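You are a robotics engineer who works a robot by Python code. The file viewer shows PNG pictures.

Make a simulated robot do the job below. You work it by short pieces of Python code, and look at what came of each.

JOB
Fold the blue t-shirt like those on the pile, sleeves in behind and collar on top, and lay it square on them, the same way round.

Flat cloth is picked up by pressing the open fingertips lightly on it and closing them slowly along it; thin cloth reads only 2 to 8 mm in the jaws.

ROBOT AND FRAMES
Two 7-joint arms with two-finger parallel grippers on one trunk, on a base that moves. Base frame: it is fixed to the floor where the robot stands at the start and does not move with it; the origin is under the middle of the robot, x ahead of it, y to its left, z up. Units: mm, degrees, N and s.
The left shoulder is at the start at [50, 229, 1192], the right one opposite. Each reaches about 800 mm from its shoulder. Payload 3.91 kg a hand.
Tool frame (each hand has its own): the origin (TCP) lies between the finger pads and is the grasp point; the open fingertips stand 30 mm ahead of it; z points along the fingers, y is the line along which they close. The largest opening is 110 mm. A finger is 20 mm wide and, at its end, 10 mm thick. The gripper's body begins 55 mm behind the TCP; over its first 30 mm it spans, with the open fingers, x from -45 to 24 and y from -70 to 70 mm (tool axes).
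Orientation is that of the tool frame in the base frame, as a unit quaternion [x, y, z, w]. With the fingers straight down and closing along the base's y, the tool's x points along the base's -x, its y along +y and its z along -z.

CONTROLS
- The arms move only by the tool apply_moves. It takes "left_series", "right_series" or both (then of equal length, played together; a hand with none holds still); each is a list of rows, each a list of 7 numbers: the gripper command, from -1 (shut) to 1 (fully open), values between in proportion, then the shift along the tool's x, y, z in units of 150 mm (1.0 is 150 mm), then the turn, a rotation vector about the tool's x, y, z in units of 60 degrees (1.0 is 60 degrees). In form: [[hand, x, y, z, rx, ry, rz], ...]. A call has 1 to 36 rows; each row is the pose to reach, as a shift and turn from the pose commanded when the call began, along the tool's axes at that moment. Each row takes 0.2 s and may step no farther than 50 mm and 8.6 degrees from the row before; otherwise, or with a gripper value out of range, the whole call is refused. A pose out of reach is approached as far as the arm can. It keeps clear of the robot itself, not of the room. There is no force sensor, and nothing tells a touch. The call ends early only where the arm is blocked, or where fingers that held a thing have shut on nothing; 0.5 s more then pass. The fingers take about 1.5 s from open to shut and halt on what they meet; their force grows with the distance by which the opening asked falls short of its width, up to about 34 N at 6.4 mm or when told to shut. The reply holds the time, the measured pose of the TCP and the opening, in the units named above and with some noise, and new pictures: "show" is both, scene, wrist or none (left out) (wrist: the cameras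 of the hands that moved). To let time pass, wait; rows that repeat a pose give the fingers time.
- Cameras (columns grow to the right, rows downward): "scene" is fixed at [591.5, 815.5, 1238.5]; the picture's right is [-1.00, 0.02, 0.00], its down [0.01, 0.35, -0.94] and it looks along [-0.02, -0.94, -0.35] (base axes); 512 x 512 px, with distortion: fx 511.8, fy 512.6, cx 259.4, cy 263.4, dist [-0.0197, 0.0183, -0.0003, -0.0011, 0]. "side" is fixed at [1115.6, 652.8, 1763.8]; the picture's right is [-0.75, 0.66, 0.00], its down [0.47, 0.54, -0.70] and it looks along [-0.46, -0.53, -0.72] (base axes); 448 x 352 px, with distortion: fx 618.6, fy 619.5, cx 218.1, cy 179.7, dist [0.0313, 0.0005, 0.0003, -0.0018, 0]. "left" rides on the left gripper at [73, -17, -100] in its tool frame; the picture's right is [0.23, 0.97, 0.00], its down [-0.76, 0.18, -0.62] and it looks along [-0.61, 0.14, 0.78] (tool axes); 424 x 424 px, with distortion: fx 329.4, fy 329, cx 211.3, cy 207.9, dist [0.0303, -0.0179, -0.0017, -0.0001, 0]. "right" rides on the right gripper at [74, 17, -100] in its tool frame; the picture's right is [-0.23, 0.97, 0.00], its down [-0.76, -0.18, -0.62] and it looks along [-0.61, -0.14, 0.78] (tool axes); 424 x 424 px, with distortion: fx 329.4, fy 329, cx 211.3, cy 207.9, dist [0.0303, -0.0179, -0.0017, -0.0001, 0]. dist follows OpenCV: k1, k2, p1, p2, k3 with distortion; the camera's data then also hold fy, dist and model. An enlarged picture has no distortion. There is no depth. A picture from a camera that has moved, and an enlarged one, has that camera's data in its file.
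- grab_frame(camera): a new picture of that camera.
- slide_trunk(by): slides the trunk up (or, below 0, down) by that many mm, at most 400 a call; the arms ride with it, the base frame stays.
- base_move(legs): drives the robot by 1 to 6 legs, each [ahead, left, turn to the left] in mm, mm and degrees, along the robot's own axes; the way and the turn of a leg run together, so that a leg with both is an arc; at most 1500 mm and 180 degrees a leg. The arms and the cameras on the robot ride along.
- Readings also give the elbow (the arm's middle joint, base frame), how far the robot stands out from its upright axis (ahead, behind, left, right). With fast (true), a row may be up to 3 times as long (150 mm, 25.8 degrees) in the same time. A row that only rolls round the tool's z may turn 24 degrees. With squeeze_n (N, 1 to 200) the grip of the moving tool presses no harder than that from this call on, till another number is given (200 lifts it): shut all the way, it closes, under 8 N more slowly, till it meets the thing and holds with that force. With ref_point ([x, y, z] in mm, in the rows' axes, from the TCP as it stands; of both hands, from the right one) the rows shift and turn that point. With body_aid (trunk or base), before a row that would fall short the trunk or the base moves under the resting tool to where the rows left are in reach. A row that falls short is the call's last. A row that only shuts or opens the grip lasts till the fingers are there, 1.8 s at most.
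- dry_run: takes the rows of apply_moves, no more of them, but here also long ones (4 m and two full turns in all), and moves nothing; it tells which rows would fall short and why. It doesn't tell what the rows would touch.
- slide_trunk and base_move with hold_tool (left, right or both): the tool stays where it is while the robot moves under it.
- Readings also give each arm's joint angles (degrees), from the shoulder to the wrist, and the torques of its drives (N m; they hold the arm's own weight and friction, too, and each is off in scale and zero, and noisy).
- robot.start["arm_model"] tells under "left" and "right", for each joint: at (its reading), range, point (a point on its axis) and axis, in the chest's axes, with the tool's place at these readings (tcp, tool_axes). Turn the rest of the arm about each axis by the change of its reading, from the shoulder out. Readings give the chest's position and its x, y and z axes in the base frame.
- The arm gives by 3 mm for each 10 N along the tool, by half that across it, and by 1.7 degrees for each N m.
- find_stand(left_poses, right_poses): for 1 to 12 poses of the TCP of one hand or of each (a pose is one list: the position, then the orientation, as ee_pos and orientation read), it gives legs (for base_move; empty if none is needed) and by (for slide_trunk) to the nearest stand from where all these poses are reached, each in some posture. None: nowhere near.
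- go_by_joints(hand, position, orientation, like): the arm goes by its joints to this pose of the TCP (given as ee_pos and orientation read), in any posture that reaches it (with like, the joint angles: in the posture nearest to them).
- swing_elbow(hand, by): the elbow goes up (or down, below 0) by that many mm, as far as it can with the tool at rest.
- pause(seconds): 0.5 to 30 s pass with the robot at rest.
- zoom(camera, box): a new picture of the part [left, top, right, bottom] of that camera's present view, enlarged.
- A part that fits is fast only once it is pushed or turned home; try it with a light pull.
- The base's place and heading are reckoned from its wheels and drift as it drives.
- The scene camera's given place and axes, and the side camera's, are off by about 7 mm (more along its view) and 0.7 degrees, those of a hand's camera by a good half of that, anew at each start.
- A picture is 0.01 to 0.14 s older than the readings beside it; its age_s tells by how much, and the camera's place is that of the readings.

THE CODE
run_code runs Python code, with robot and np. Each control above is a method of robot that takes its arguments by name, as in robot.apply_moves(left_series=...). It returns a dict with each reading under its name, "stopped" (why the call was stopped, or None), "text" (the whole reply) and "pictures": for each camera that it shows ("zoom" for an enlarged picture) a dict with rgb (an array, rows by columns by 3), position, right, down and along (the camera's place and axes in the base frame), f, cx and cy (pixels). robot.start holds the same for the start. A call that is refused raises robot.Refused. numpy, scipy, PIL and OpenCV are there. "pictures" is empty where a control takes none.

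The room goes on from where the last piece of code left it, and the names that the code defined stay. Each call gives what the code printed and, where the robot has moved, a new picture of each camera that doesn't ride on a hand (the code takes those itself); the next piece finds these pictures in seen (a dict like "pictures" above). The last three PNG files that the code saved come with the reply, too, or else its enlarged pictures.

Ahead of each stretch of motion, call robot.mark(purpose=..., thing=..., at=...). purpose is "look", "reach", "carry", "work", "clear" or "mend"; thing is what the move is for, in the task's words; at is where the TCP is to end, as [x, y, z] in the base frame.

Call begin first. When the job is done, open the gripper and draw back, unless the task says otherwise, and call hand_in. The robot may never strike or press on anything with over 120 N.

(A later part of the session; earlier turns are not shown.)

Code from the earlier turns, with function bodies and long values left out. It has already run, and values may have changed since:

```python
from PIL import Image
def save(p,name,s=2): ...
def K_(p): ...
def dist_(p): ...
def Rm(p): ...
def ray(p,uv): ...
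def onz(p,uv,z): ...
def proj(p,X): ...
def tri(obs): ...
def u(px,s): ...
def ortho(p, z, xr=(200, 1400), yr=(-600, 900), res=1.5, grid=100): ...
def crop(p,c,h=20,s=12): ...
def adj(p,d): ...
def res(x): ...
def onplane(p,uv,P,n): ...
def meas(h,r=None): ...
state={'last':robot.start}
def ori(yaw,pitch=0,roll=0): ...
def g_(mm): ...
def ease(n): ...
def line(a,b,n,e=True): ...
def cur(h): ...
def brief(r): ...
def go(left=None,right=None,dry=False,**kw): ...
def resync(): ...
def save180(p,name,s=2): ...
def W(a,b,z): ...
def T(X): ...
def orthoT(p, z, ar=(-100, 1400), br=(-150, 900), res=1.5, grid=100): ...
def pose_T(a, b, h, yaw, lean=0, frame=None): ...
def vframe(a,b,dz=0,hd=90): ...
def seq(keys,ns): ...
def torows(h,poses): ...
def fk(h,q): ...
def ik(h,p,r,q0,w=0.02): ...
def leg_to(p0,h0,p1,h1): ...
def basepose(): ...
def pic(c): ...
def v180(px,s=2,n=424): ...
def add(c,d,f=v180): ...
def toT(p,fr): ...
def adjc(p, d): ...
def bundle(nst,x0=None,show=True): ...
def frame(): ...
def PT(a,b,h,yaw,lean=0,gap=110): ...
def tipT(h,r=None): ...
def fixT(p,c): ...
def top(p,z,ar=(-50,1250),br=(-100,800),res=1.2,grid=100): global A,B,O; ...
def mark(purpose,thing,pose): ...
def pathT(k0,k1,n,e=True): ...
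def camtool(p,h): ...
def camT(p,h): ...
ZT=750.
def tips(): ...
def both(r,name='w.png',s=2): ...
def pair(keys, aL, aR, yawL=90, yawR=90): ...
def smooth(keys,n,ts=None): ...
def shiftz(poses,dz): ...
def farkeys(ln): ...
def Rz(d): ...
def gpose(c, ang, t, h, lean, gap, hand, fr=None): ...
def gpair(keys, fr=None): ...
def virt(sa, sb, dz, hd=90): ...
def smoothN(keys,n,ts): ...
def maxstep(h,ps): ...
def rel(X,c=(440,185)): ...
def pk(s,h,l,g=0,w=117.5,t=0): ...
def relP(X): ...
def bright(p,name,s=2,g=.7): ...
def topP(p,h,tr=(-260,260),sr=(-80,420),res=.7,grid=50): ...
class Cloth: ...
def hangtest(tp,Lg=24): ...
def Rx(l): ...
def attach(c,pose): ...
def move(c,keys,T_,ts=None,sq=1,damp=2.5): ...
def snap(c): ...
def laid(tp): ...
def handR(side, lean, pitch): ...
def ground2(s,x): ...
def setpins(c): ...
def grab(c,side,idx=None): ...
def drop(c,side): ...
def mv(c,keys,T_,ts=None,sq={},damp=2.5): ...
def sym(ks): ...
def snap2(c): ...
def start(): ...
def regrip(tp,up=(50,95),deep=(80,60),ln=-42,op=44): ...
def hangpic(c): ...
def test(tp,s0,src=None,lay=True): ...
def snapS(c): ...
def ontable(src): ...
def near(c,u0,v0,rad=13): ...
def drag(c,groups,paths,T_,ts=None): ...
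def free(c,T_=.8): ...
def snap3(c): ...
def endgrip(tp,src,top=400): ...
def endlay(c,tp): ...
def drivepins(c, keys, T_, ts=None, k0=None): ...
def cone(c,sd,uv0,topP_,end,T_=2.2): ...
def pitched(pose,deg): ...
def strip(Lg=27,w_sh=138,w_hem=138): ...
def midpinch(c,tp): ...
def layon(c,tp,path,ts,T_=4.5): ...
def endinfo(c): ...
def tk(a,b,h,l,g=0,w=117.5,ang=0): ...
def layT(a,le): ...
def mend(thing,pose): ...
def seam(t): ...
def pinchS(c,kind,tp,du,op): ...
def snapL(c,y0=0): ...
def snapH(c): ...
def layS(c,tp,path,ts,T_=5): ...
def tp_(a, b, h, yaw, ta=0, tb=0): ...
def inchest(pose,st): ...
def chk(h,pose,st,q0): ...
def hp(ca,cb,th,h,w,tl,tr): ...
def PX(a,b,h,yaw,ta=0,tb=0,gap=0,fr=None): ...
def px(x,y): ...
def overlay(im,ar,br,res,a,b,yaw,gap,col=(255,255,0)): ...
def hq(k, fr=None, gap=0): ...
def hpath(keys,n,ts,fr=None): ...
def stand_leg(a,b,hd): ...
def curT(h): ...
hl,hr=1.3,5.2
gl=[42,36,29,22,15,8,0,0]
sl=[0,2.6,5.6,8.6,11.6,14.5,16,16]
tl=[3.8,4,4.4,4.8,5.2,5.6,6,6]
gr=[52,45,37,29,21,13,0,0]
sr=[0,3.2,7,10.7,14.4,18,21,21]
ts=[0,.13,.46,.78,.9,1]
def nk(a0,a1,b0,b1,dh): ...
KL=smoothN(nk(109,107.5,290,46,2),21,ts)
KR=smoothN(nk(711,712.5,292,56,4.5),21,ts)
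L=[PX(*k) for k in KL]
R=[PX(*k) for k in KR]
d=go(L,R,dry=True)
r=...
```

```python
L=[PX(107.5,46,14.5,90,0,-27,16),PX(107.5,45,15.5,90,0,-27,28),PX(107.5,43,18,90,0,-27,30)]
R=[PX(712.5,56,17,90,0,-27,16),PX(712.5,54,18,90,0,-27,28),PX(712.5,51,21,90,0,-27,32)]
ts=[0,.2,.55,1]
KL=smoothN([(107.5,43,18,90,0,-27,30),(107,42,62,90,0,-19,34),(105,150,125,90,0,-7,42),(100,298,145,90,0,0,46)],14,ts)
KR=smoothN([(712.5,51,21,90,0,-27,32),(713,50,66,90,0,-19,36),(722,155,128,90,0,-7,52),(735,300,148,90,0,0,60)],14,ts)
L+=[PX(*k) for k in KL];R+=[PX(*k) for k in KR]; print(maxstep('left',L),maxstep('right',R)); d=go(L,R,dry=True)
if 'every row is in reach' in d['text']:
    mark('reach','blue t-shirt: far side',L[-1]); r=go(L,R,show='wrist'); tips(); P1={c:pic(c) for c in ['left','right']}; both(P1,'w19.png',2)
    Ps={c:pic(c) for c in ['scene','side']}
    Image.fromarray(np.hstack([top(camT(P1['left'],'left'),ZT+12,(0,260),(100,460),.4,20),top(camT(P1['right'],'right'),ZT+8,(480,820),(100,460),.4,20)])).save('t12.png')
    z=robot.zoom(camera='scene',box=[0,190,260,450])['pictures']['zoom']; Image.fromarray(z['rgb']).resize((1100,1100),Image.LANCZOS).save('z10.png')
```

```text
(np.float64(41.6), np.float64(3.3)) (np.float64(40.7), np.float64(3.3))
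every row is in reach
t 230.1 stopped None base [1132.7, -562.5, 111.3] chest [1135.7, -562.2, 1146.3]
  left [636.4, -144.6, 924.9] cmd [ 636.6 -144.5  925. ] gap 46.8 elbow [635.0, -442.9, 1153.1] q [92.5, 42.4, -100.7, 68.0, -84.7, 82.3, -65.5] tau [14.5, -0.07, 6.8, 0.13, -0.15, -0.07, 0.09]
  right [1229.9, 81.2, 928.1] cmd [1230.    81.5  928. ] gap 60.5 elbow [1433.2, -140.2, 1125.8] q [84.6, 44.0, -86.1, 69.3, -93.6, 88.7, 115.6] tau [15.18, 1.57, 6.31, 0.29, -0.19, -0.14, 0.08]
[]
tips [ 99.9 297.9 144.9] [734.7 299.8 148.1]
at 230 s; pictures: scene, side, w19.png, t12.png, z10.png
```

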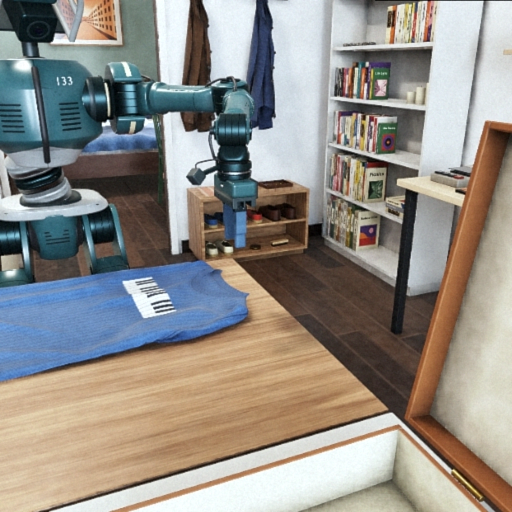

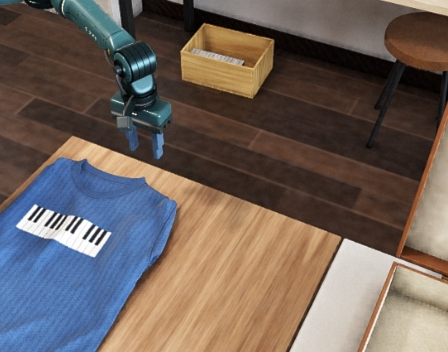

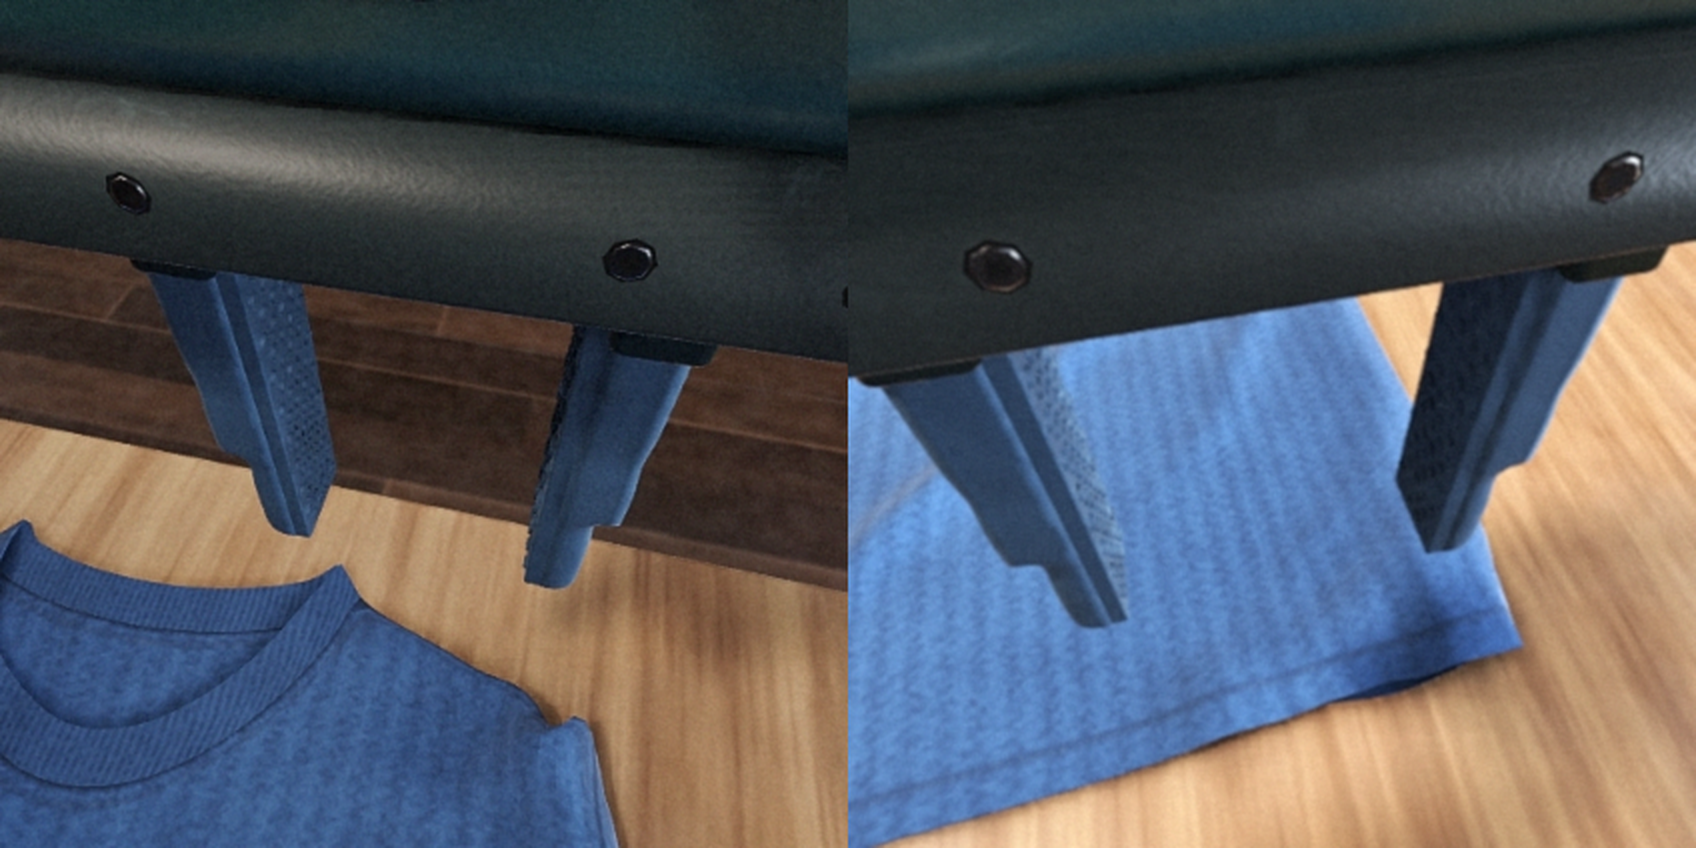

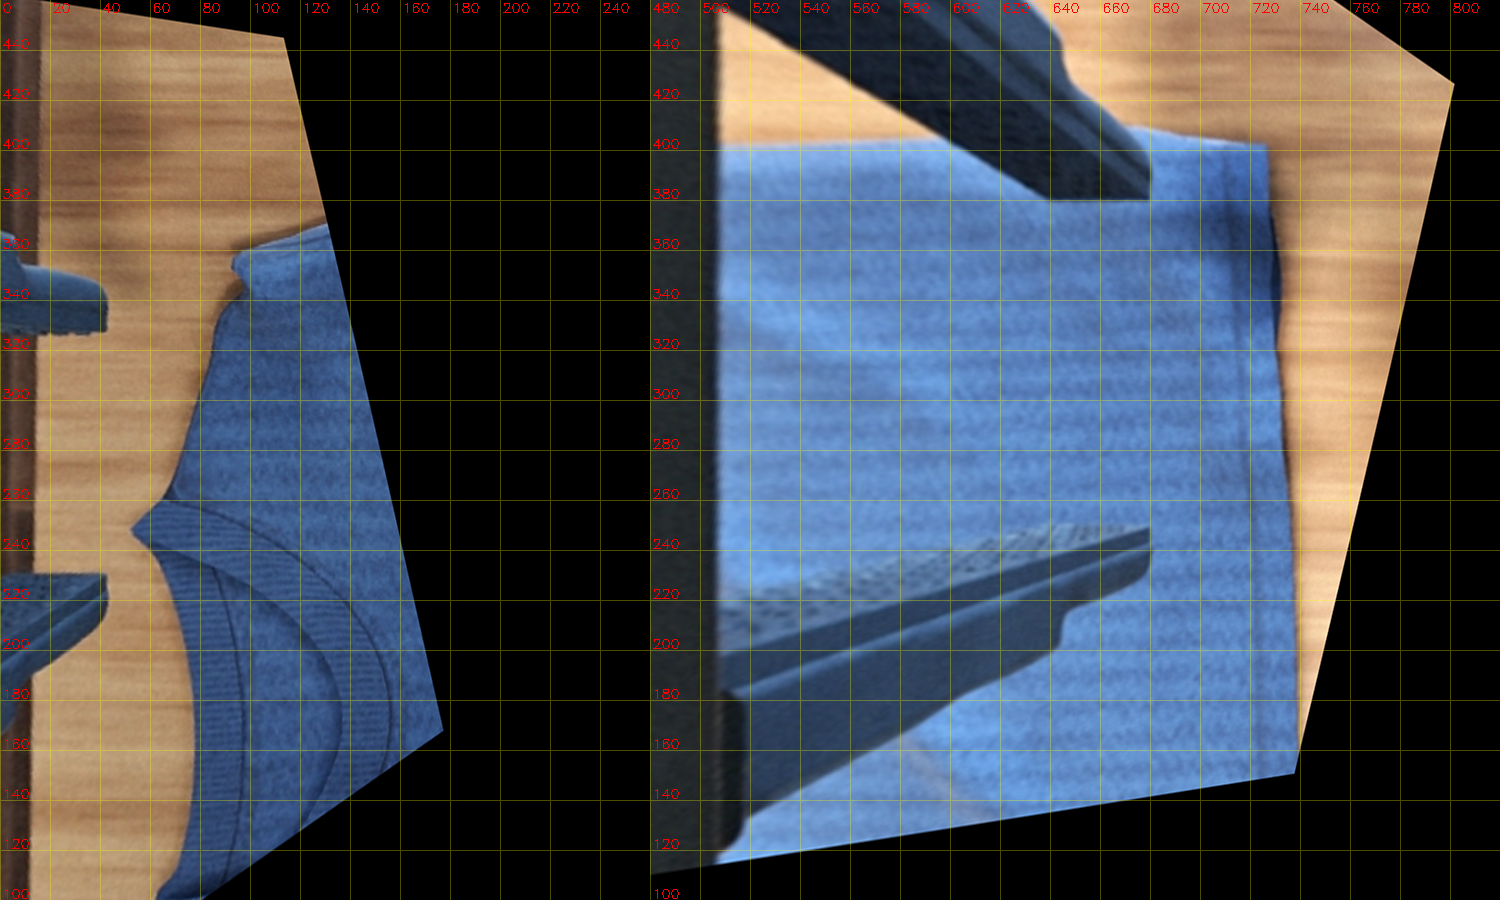

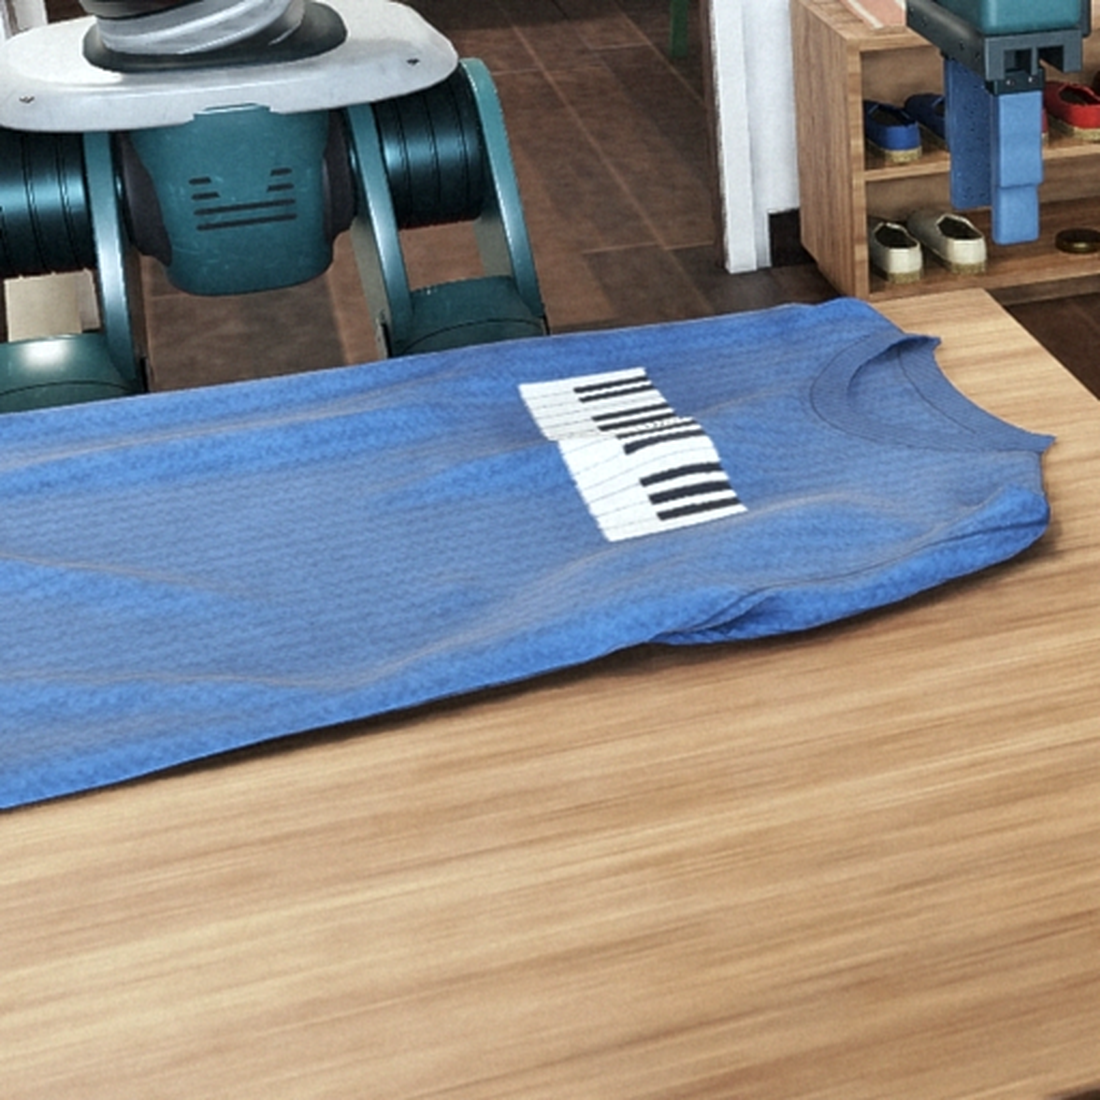

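```python
mark('reach','blue t-shirt: far side',PX(98,305,2,90))
r=robot.slide_trunk(by=-94); state['last']=r; resync(); brief(r); tips()
P={c:pic(c) for c in ['left','right']}; both(P,'w20.png',2)
ar,br=(30,170),(230,390); i1=overlay(top(camT(P['left'],'left'),ZT+6,ar,br,.2,20),ar,br,.2,98,305,90,46)
ar,br=(640,780),(250,410); i2=overlay(top(camT(P['right'],'right'),ZT+8,ar,br,.2,20),ar,br,.2,716,303,90,48)
Image.fromarray(np.hstack([i1,i2])).save('t13.png')
```

```text
t 231.8 stopped None base [1132.7, -562.5, 111.3] chest [1135.8, -562.4, 1050.5]
  left [637.0, -144.6, 831.4] cmd [ 637.  -144.6  831.4] gap 46.8 elbow [635.2, -443.0, 1059.0] q [93.0, 42.4, -101.1, 68.3, -84.4, 82.3, -65.3] tau [14.32, 0.27, 6.79, -0.2, -0.06, -0.1, 0.03]
  right [1230.2, 81.0, 834.6] cmd [1230.2   81.   834.6] gap 60.5 elbow [1434.1, -139.9, 1033.2] q [85.5, 44.2, -87.3, 69.5, -92.8, 88.3, 115.7] tau [14.82, 1.35, 6.28, 0.01, -0.18, -0.16, 0.12]
tips [100.5 297.7  51.4] [734.9 299.6  54.6]
at 232 s; pictures: scene, side, w20.png, t13.png
```

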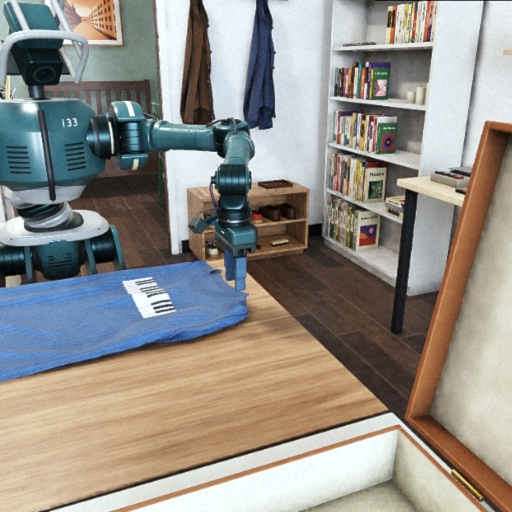

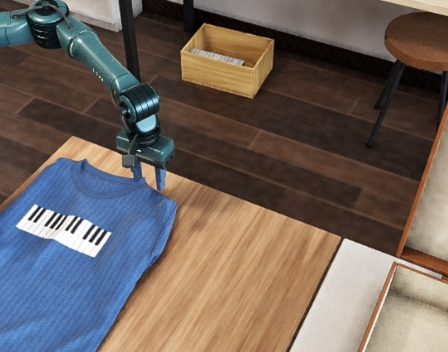

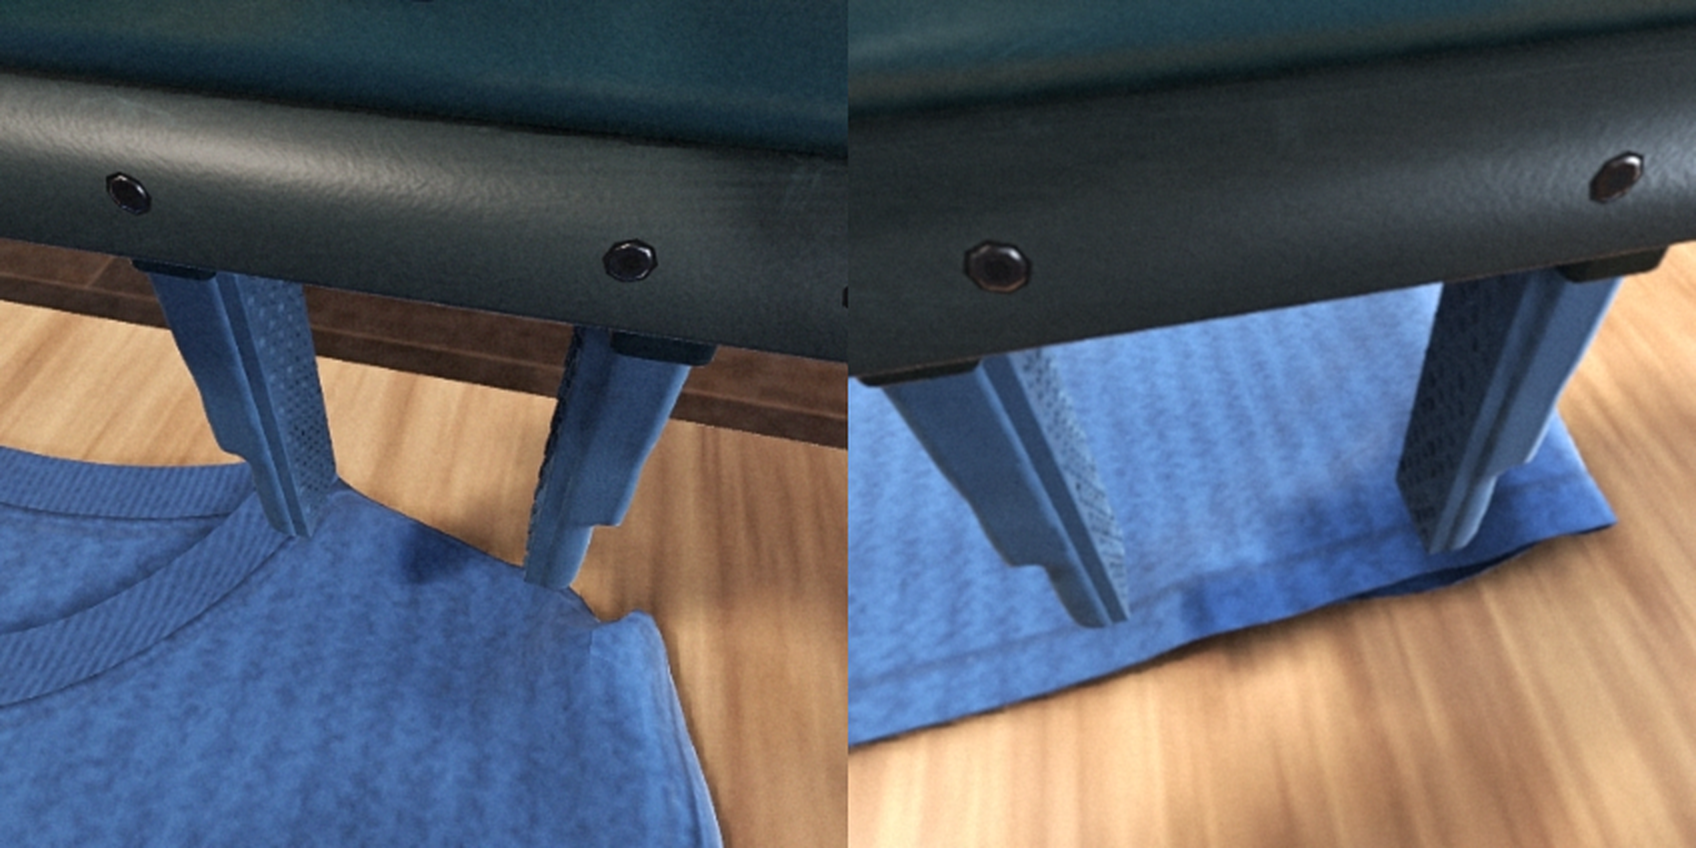

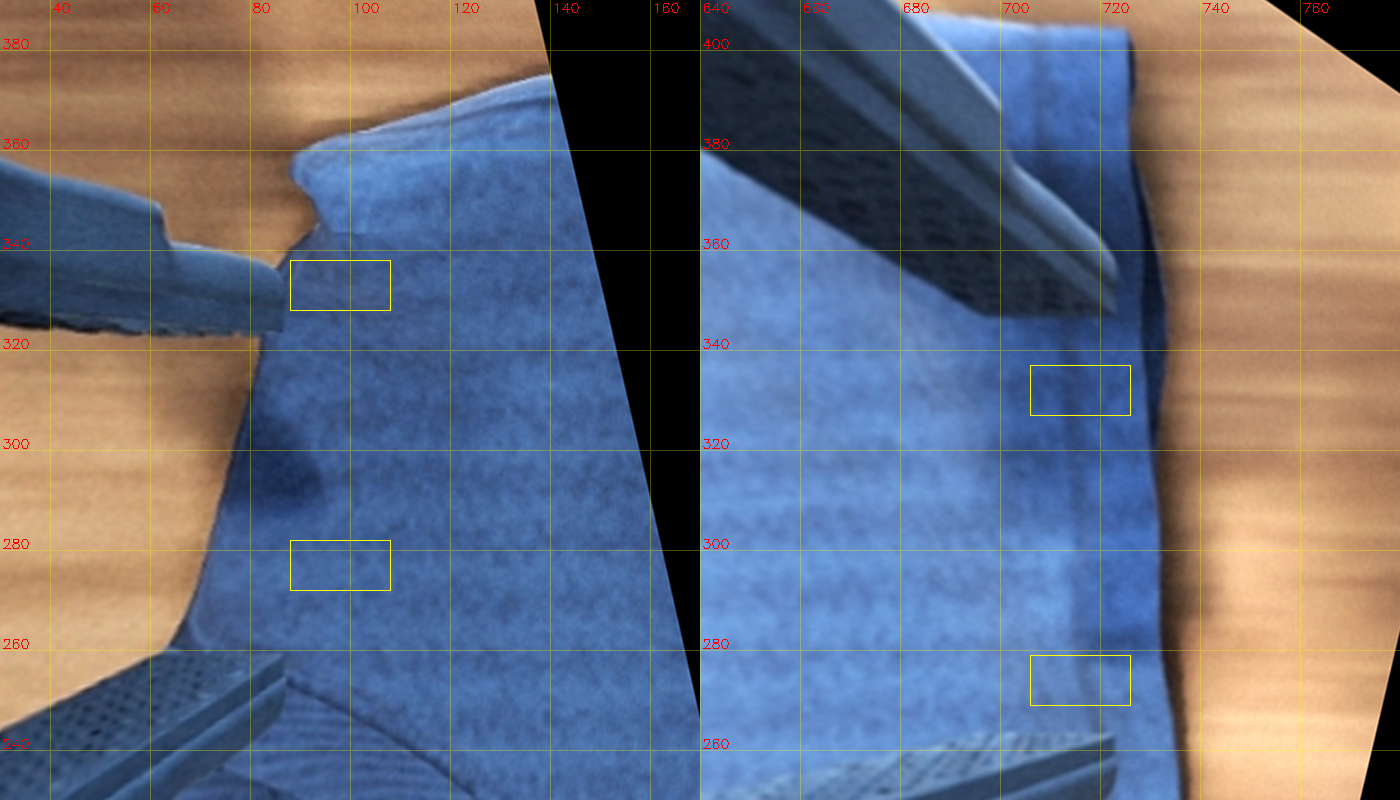

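```python
hl,hr=0.8,4.8
KL=smoothN([curT('left'),(97,305,22,90,0,0,46),(97,305,hl,90,0,0,46)],6,[0,.5,1]); KR=smoothN([curT('right'),(717,303,24,90,0,0,48),(716,303,hr,90,0,0,48)],6,[0,.55,1])
L=[PX(*k) for k in KL];R=[PX(*k) for k in KR]; d=go(L,R,dry=True)
if 'every row is in reach' in d['text']:
    mark('reach','blue t-shirt: far side',L[-1]); r=go(L,R,show='wrist'); tips(); both(r,'w21.png',2)
```

```text
every row is in reach
t 233.7 stopped None base [1132.7, -562.5, 111.3] chest [1135.9, -562.9, 1050.7]
  left [631.0, -139.6, 781.3] cmd [ 631.3 -139.   780.8] gap 45.4 elbow [642.1, -433.2, 1036.0] q [87.5, 40.1, -101.8, 63.6, -86.0, 77.1, -67.3] tau [14.17, 1.57, 5.89, 0.48, -0.15, 0.0, 0.13]
  right [1211.6, 78.1, 787.2] cmd [1211.2   77.6  784.8] gap 48.6 elbow [1418.9, -136.9, 1011.9] q [80.9, 41.1, -88.3, 67.4, -94.8, 83.4, 117.0] tau [13.02, 0.89, 4.91, 0.47, -0.04, -0.26, 0.16]
[]
tips [ 96.3 304.6   1.3] [716.6 303.5   7.2]
at 234 s; pictures: scene, side, w21.png
```

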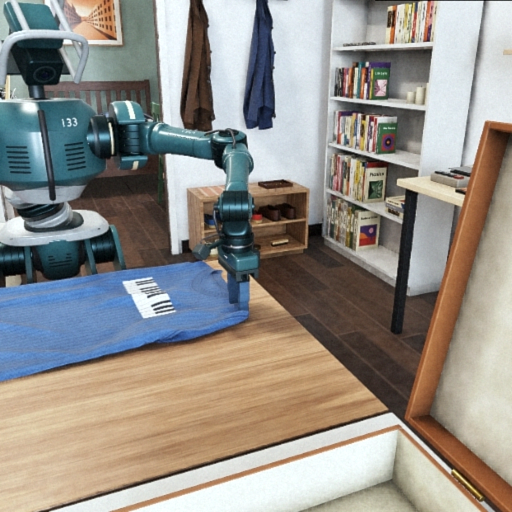

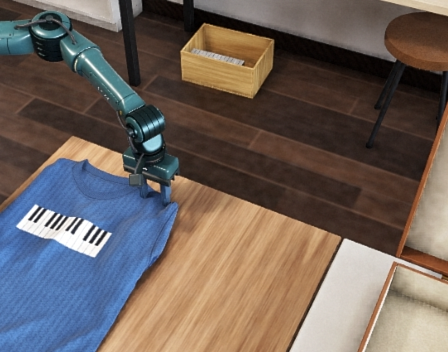

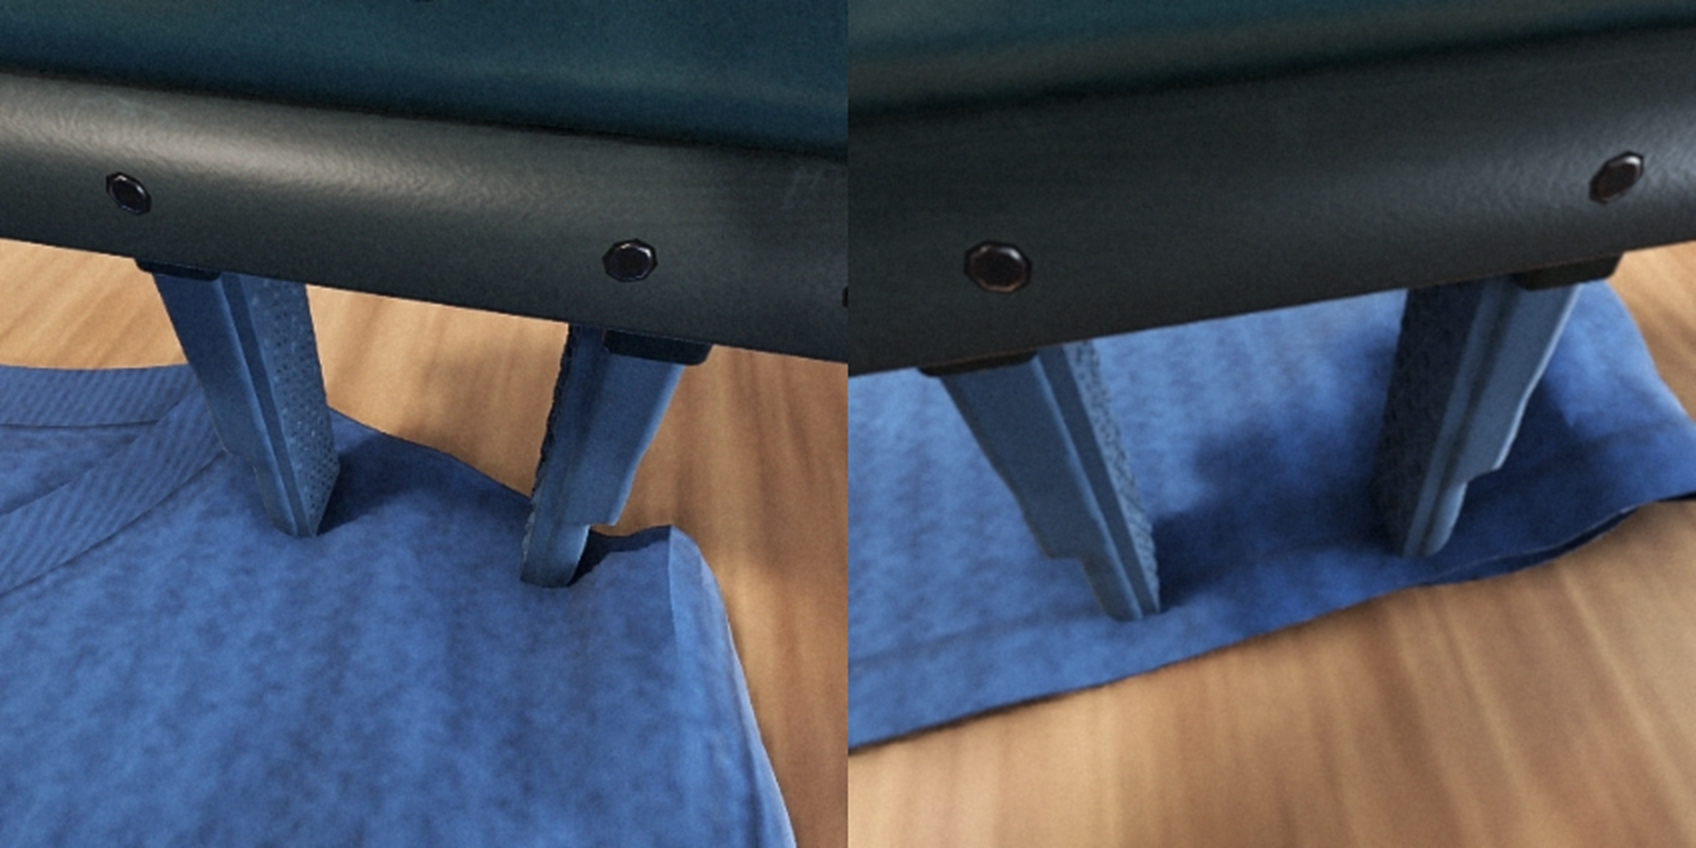

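```python
hl,hr=-0.6,5.0
gl=[46,39,32,25,18,10,0,0]; sl=[0,3.2,6.5,9.8,13,16.5,19,19]
gr=[48,41,34,26,19,11,0,0]; sr=[0,3.2,6.5,10.2,13.5,17,20,20]
L=[PX(97,305-s,hl,90,0,0,g) for g,s in zip(gl,sl)]; R=[PX(716,303-s,hr,90,0,0,g) for g,s in zip(gr,sr)]
mark('work','blue t-shirt: pinch the far fold line',L[-1]); r=go(L,R,show='wrist'); tips(); both(r,'w22.png',2)
```

```text
t 235.9 stopped None base [1132.7, -562.4, 111.3] chest [1135.9, -562.8, 1050.7]
  left [638.1, -156.0, 781.1] cmd [ 638.  -156.8  779.4] gap 3.4 elbow [631.9, -448.8, 1038.0] q [88.0, 43.7, -102.1, 70.3, -87.0, 76.7, -64.2] tau [11.1, 1.43, 5.39, 0.68, 0.01, 0.25, 0.13]
  right [1217.4, 60.0, 787.2] cmd [1218.2   58.9  785. ] gap 3.6 elbow [1437.0, -143.0, 1012.9] q [80.6, 44.5, -88.3, 74.3, -95.4, 83.3, 120.8] tau [11.95, 1.59, 4.51, 0.32, 0.07, 0.36, 0.1]
[]
tips [ 97.3 286.8   1.1] [715.7 284.5   7.2]
at 236 s; pictures: scene, side, w22.png
```

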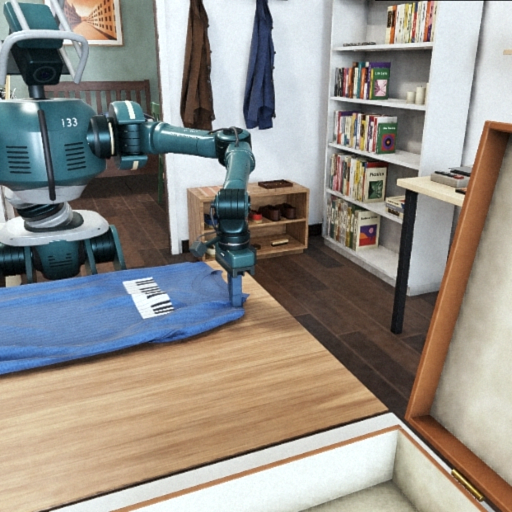

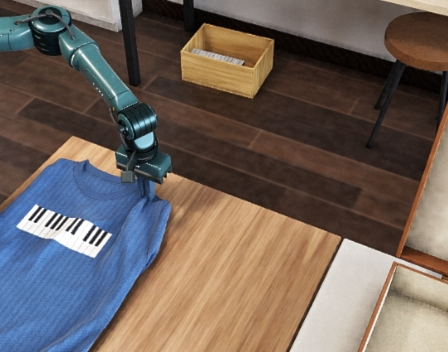

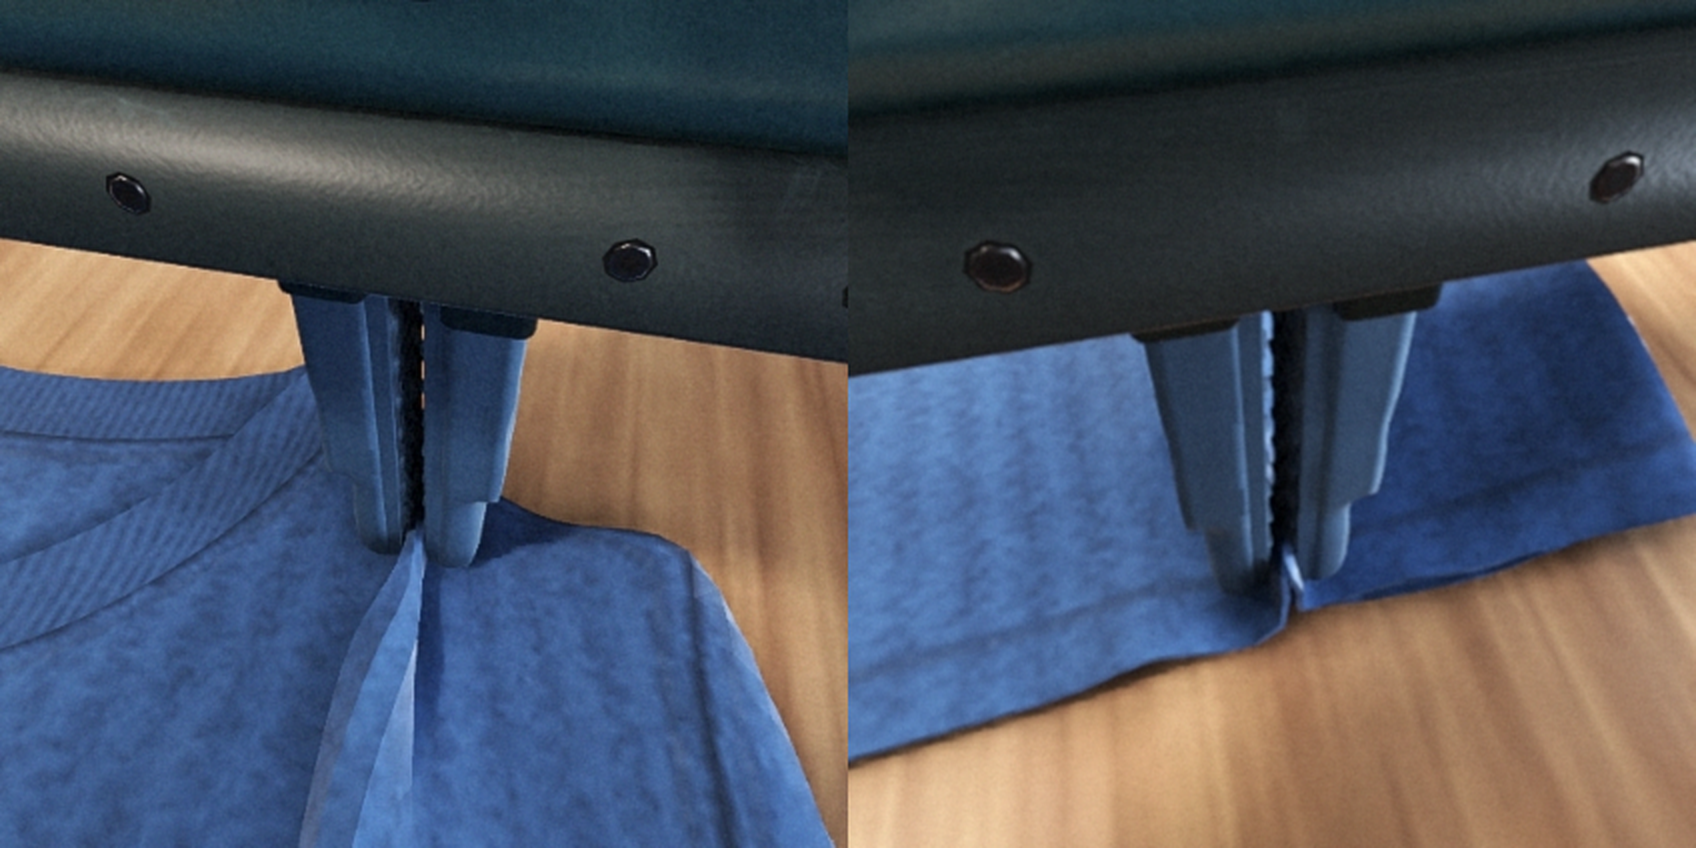

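```python
ts=[0,.16,.47,.77,1]
KL=smoothN([(97,286,-.6,90,0,0,0),(96,269,44,90,0,0,0),(94.5,207,122,90,0,0,0),(94,132,191,90,0,0,0),(94,58,231,90,0,0,0)],17,ts)
KR=smoothN([(716,283,5,90,0,0,0),(717.5,266,48.5,90,0,0,0),(720,205,126.5,90,0,0,0),(722,130,195.5,90,0,0,0),(723,58,234,90,0,0,0)],17,ts)
L=[PX(*k) for k in KL];R=[PX(*k) for k in KR]; print(maxstep('left',L),maxstep('right',R)); d=go(L,R,dry=True)
if 'every row is in reach' in d['text']:
    mark('work','blue t-shirt: fold the far side behind',L[-1]); r=go(L,R,show='wrist'); tips(); both(r,'w23.png',2)
    z=robot.zoom(camera='scene',box=[0,110,260,370])['pictures']['zoom']; Image.fromarray(z['rgb']).resize((1200,1200),Image.LANCZOS).save('z11.png')
```

```text
(np.float64(25.7), np.float64(0.0)) (np.float64(25.9), np.float64(0.0))
every row is in reach
t 239.7 stopped None base [1132.7, -562.5, 111.3] chest [1135.6, -562.2, 1052.7]
  left [716.3, -370.8, 1010.5] cmd [ 715.6 -371.1 1011. ] gap 3.4 elbow [598.2, -626.0, 1095.0] q [115.8, 75.8, -87.8, 122.4, -69.5, 109.3, -40.6] tau [6.81, -2.43, 6.54, -0.98, -0.09, 0.24, 0.04]
  right [1303.7, -149.1, 1013.6] cmd [1304.2 -149.2 1014. ] gap 3.6 elbow [1565.0, -231.1, 1082.0] q [102.0, 73.3, -71.2, 123.9, -69.0, 112.8, 146.1] tau [7.98, -0.48, 5.65, -1.94, -0.06, 0.14, 0.13]
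[]
tips [ 94.6  58.1 230.5] [722.7  58.2 233.6]
at 241 s; pictures: scene, side, w23.png, z11.png
```

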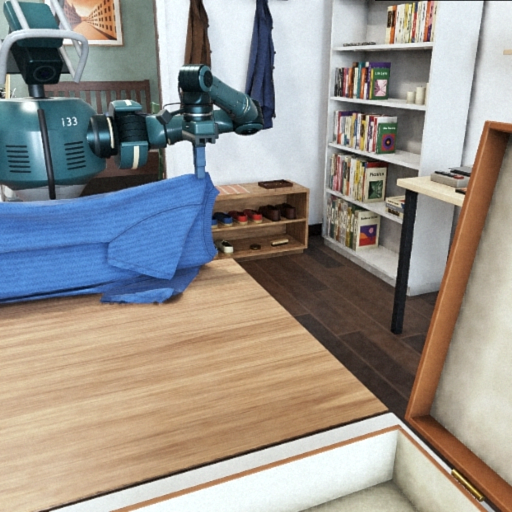

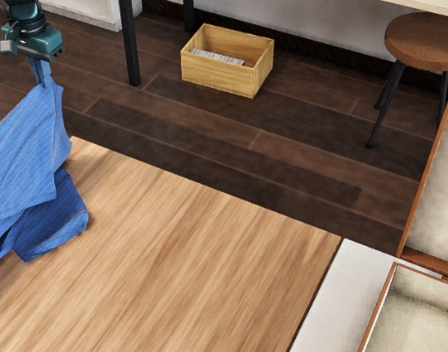

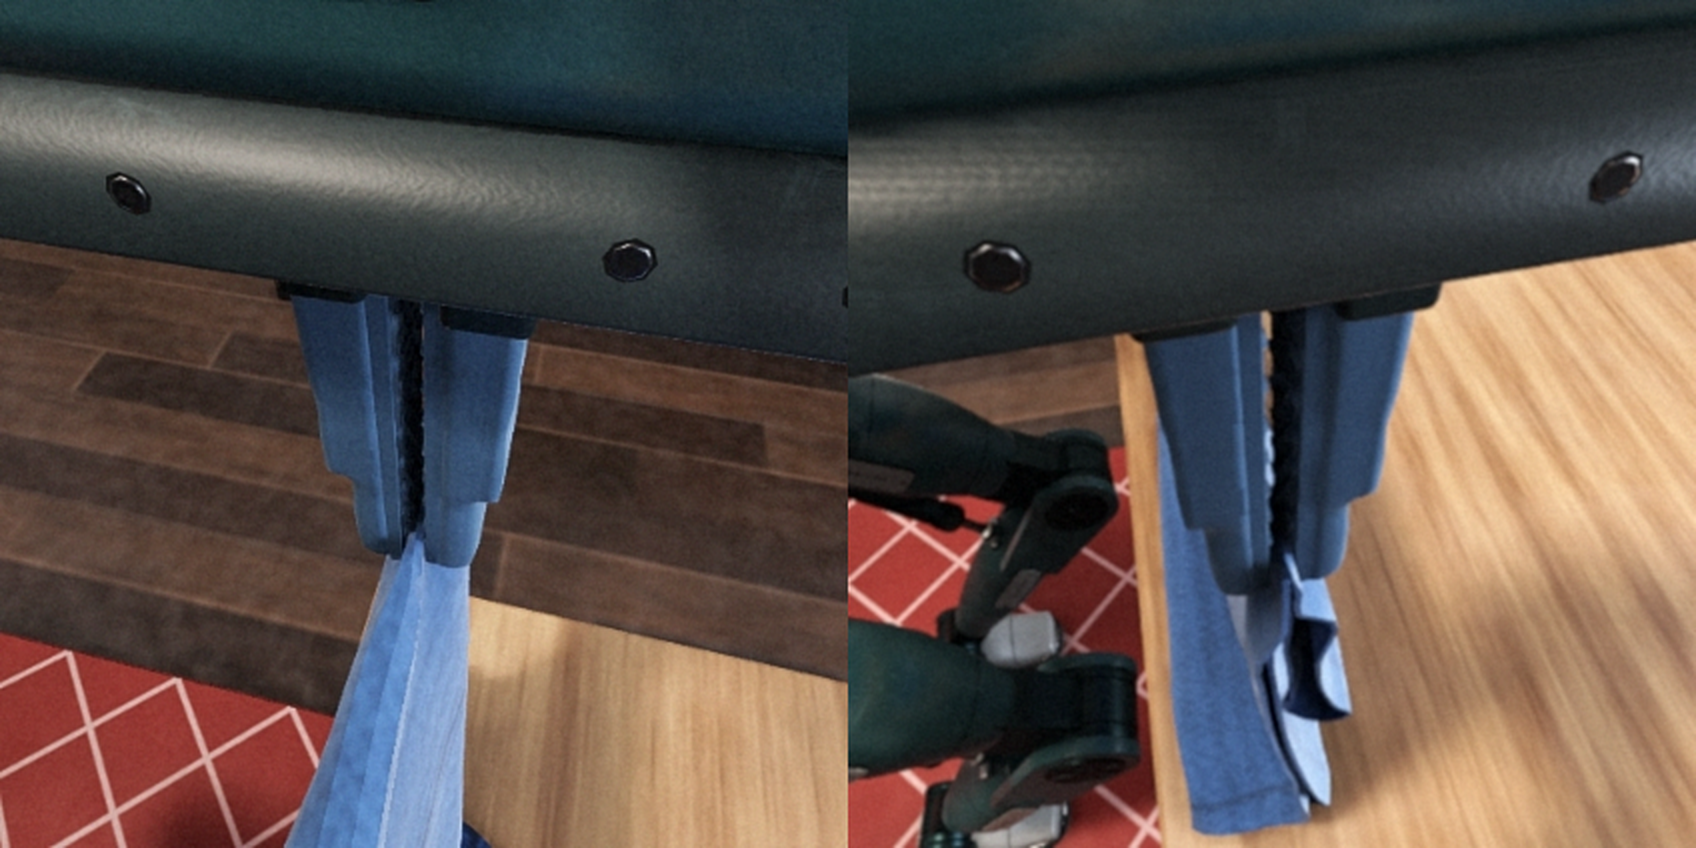

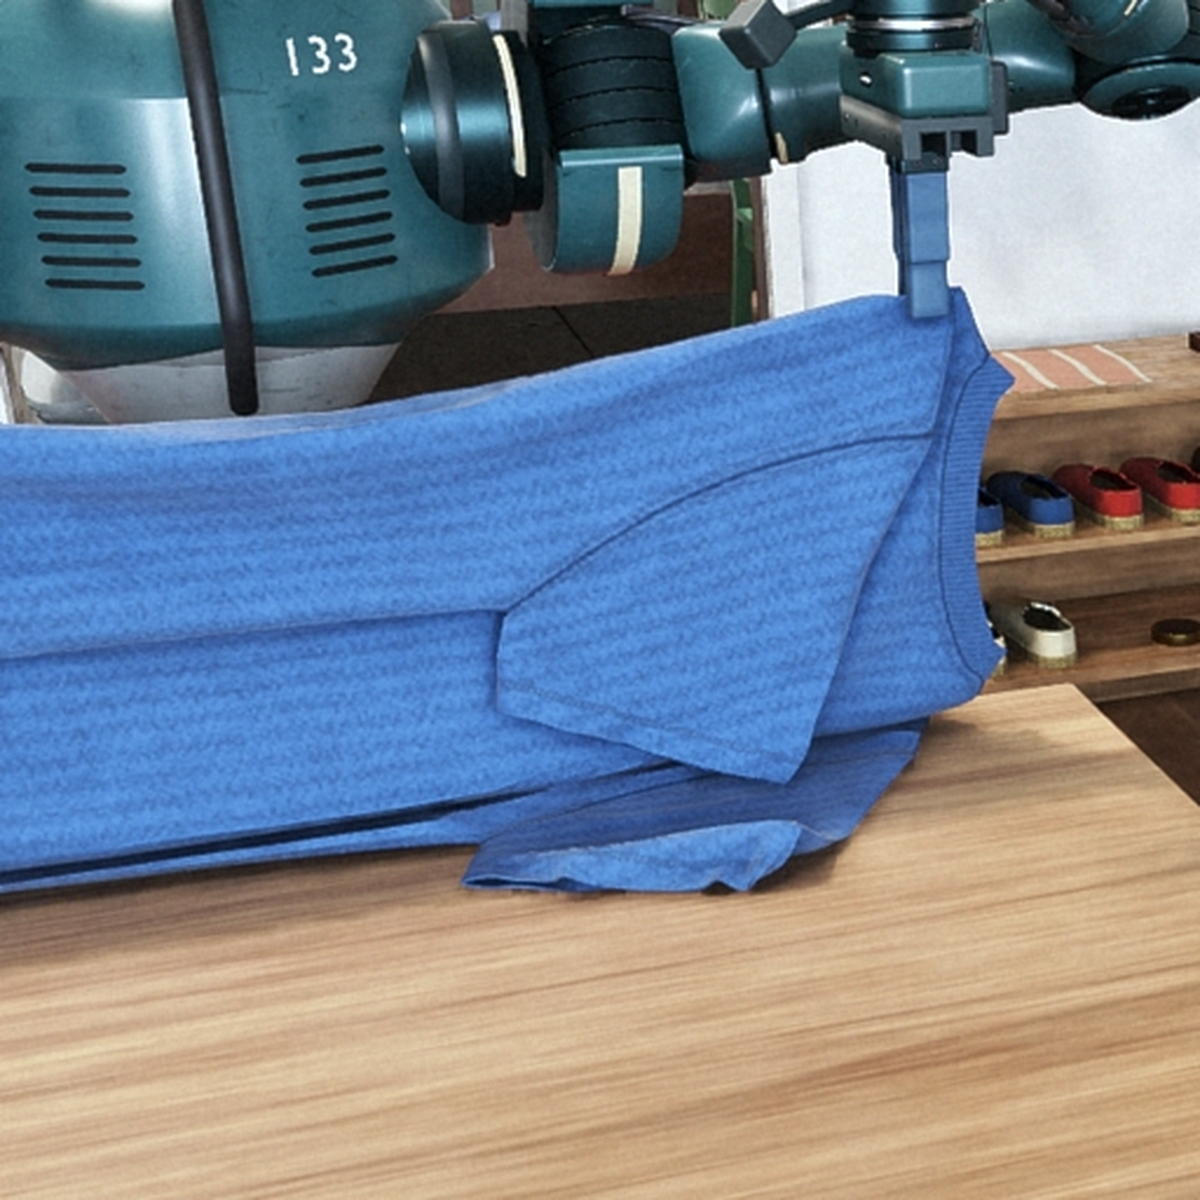

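```python
zf=fixT(z,'scene'); S_=512/1200
for nm,(x,y) in dict(nf0=(5,888),nf1=(250,858),nf2=(470,843),sl0=(465,885),sl1=(745,890)).items(): print(nm,onz(zf,(x*S_,y*S_),ZT+4).round())
def onb(p,uv,b):
    o,d=ray(p,uv); return o+d*(b-o[1])/d[1]
for nm,(x,y) in dict(cr0=(5,428),fe0=(5,658),cr1=(250,420),fe1=(250,628),pit=(505,612),sl=(500,708),tip=(790,782),grip=(930,318)).items(): print(nm,(onb(zf,(x*S_,y*S_),62)-[0,0,ZT]).round())
Image.fromarray(top(camT(r['pictures']['right'],'right'),ZT+6,(560,800),(-20,200),.3,20)).save('t14.png')
```

```text
nf0 [554.  85. 754.]
nf1 [448.  91. 754.]
nf2 [349. 112. 754.]
sl0 [357. 160. 754.]
sl1 [237. 213. 754.]
cr0 [522.  62. 214.]
fe0 [539.  62. 108.]
cr1 [421.  62. 209.]
fe1 [434.  62. 109.]
pit [317.  62. 102.]
sl [324.  62.  53.]
tip [180.  62. -10.]
grip [ 95.  62. 232.]
at 241 s; pictures: t14.png
```

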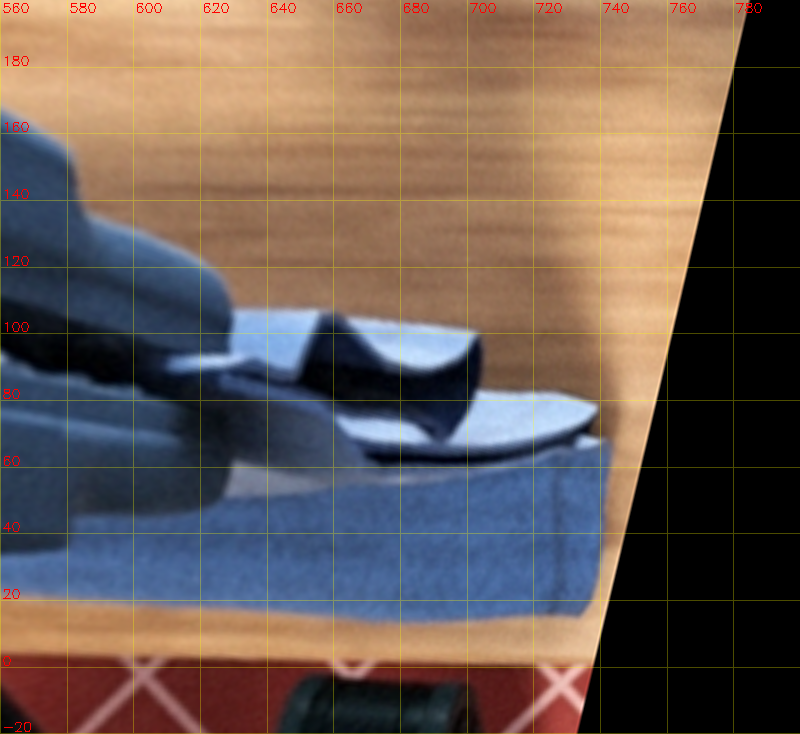

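```python
ts=[0,.13,.48,.8,.9,1]
def fk_(a0,a1,b1,dh): return [(a0,58,229+dh,90,0,0,0),((a0+a1)/2,88,207+dh,90,0,0,0),(a1,170,120+dh,90,0,5,0),(a1,b1-43,44+dh,90,0,14,0),(a1,b1-22,26+dh,90,0,17,0),(a1,b1,13+dh,90,0,19,0)]
KL=smoothN(fk_(94,92.5,289,2),21,ts); KR=smoothN(fk_(723,724.5,285,5.5),21,ts)
L=[PX(*k) for k in KL];R=[PX(*k) for k in KR]; print(maxstep('left',L),maxstep('right',R)); d=go(L,R,dry=True)
if 'every row is in reach' in d['text']:
    mark('work','blue t-shirt: fold the far side behind',L[-1]); r=go(L,R,show='wrist'); tips(); both(r,'w24.png',2)
    Ps={c:pic(c) for c in ['scene','side']}
    Image.fromarray(np.hstack([top(fixT(Ps[c],c),ZT+14,ar=(0,620),br=(-60,420),res=.7,grid=50) for c in ('scene','side')])).save('t15.png')
    z=robot.zoom(camera='scene',box=[0,150,270,420])['pictures']['zoom']; Image.fromarray(z['rgb']).resize((1200,1200),Image.LANCZOS).save('z12.png')
```

```text
(np.float64(22.1), np.float64(1.8)) (np.float64(21.8), np.float64(1.8))
every row is in reach
t 246.6 stopped None base [1132.7, -562.5, 111.3] chest [1135.5, -562.3, 1052.6]
  left [629.0, -146.0, 793.1] cmd [ 629.3 -146.4  793.4] gap 3.4 elbow [693.0, -372.1, 1028.0] q [85.9, 25.3, -102.8, 34.2, -77.5, 97.5, -82.4] tau [16.09, 0.5, 4.65, -0.6, -0.03, 0.36, -0.01]
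  right [1222.7, 72.8, 796.1] cmd [1222.1   72.9  796.9] gap 3.6 elbow [1353.1, -126.1, 1012.1] q [81.6, 28.8, -88.1, 42.2, -88.9, 101.7, 104.5] tau [17.06, 1.18, 4.67, 0.04, -0.07, 0.28, 0.19]
[]
tips [ 92.3 289.6  14.7] [725.1 284.7  17.7]
at 247 s; pictures: scene, side, w24.png, t15.png, z12.png
```

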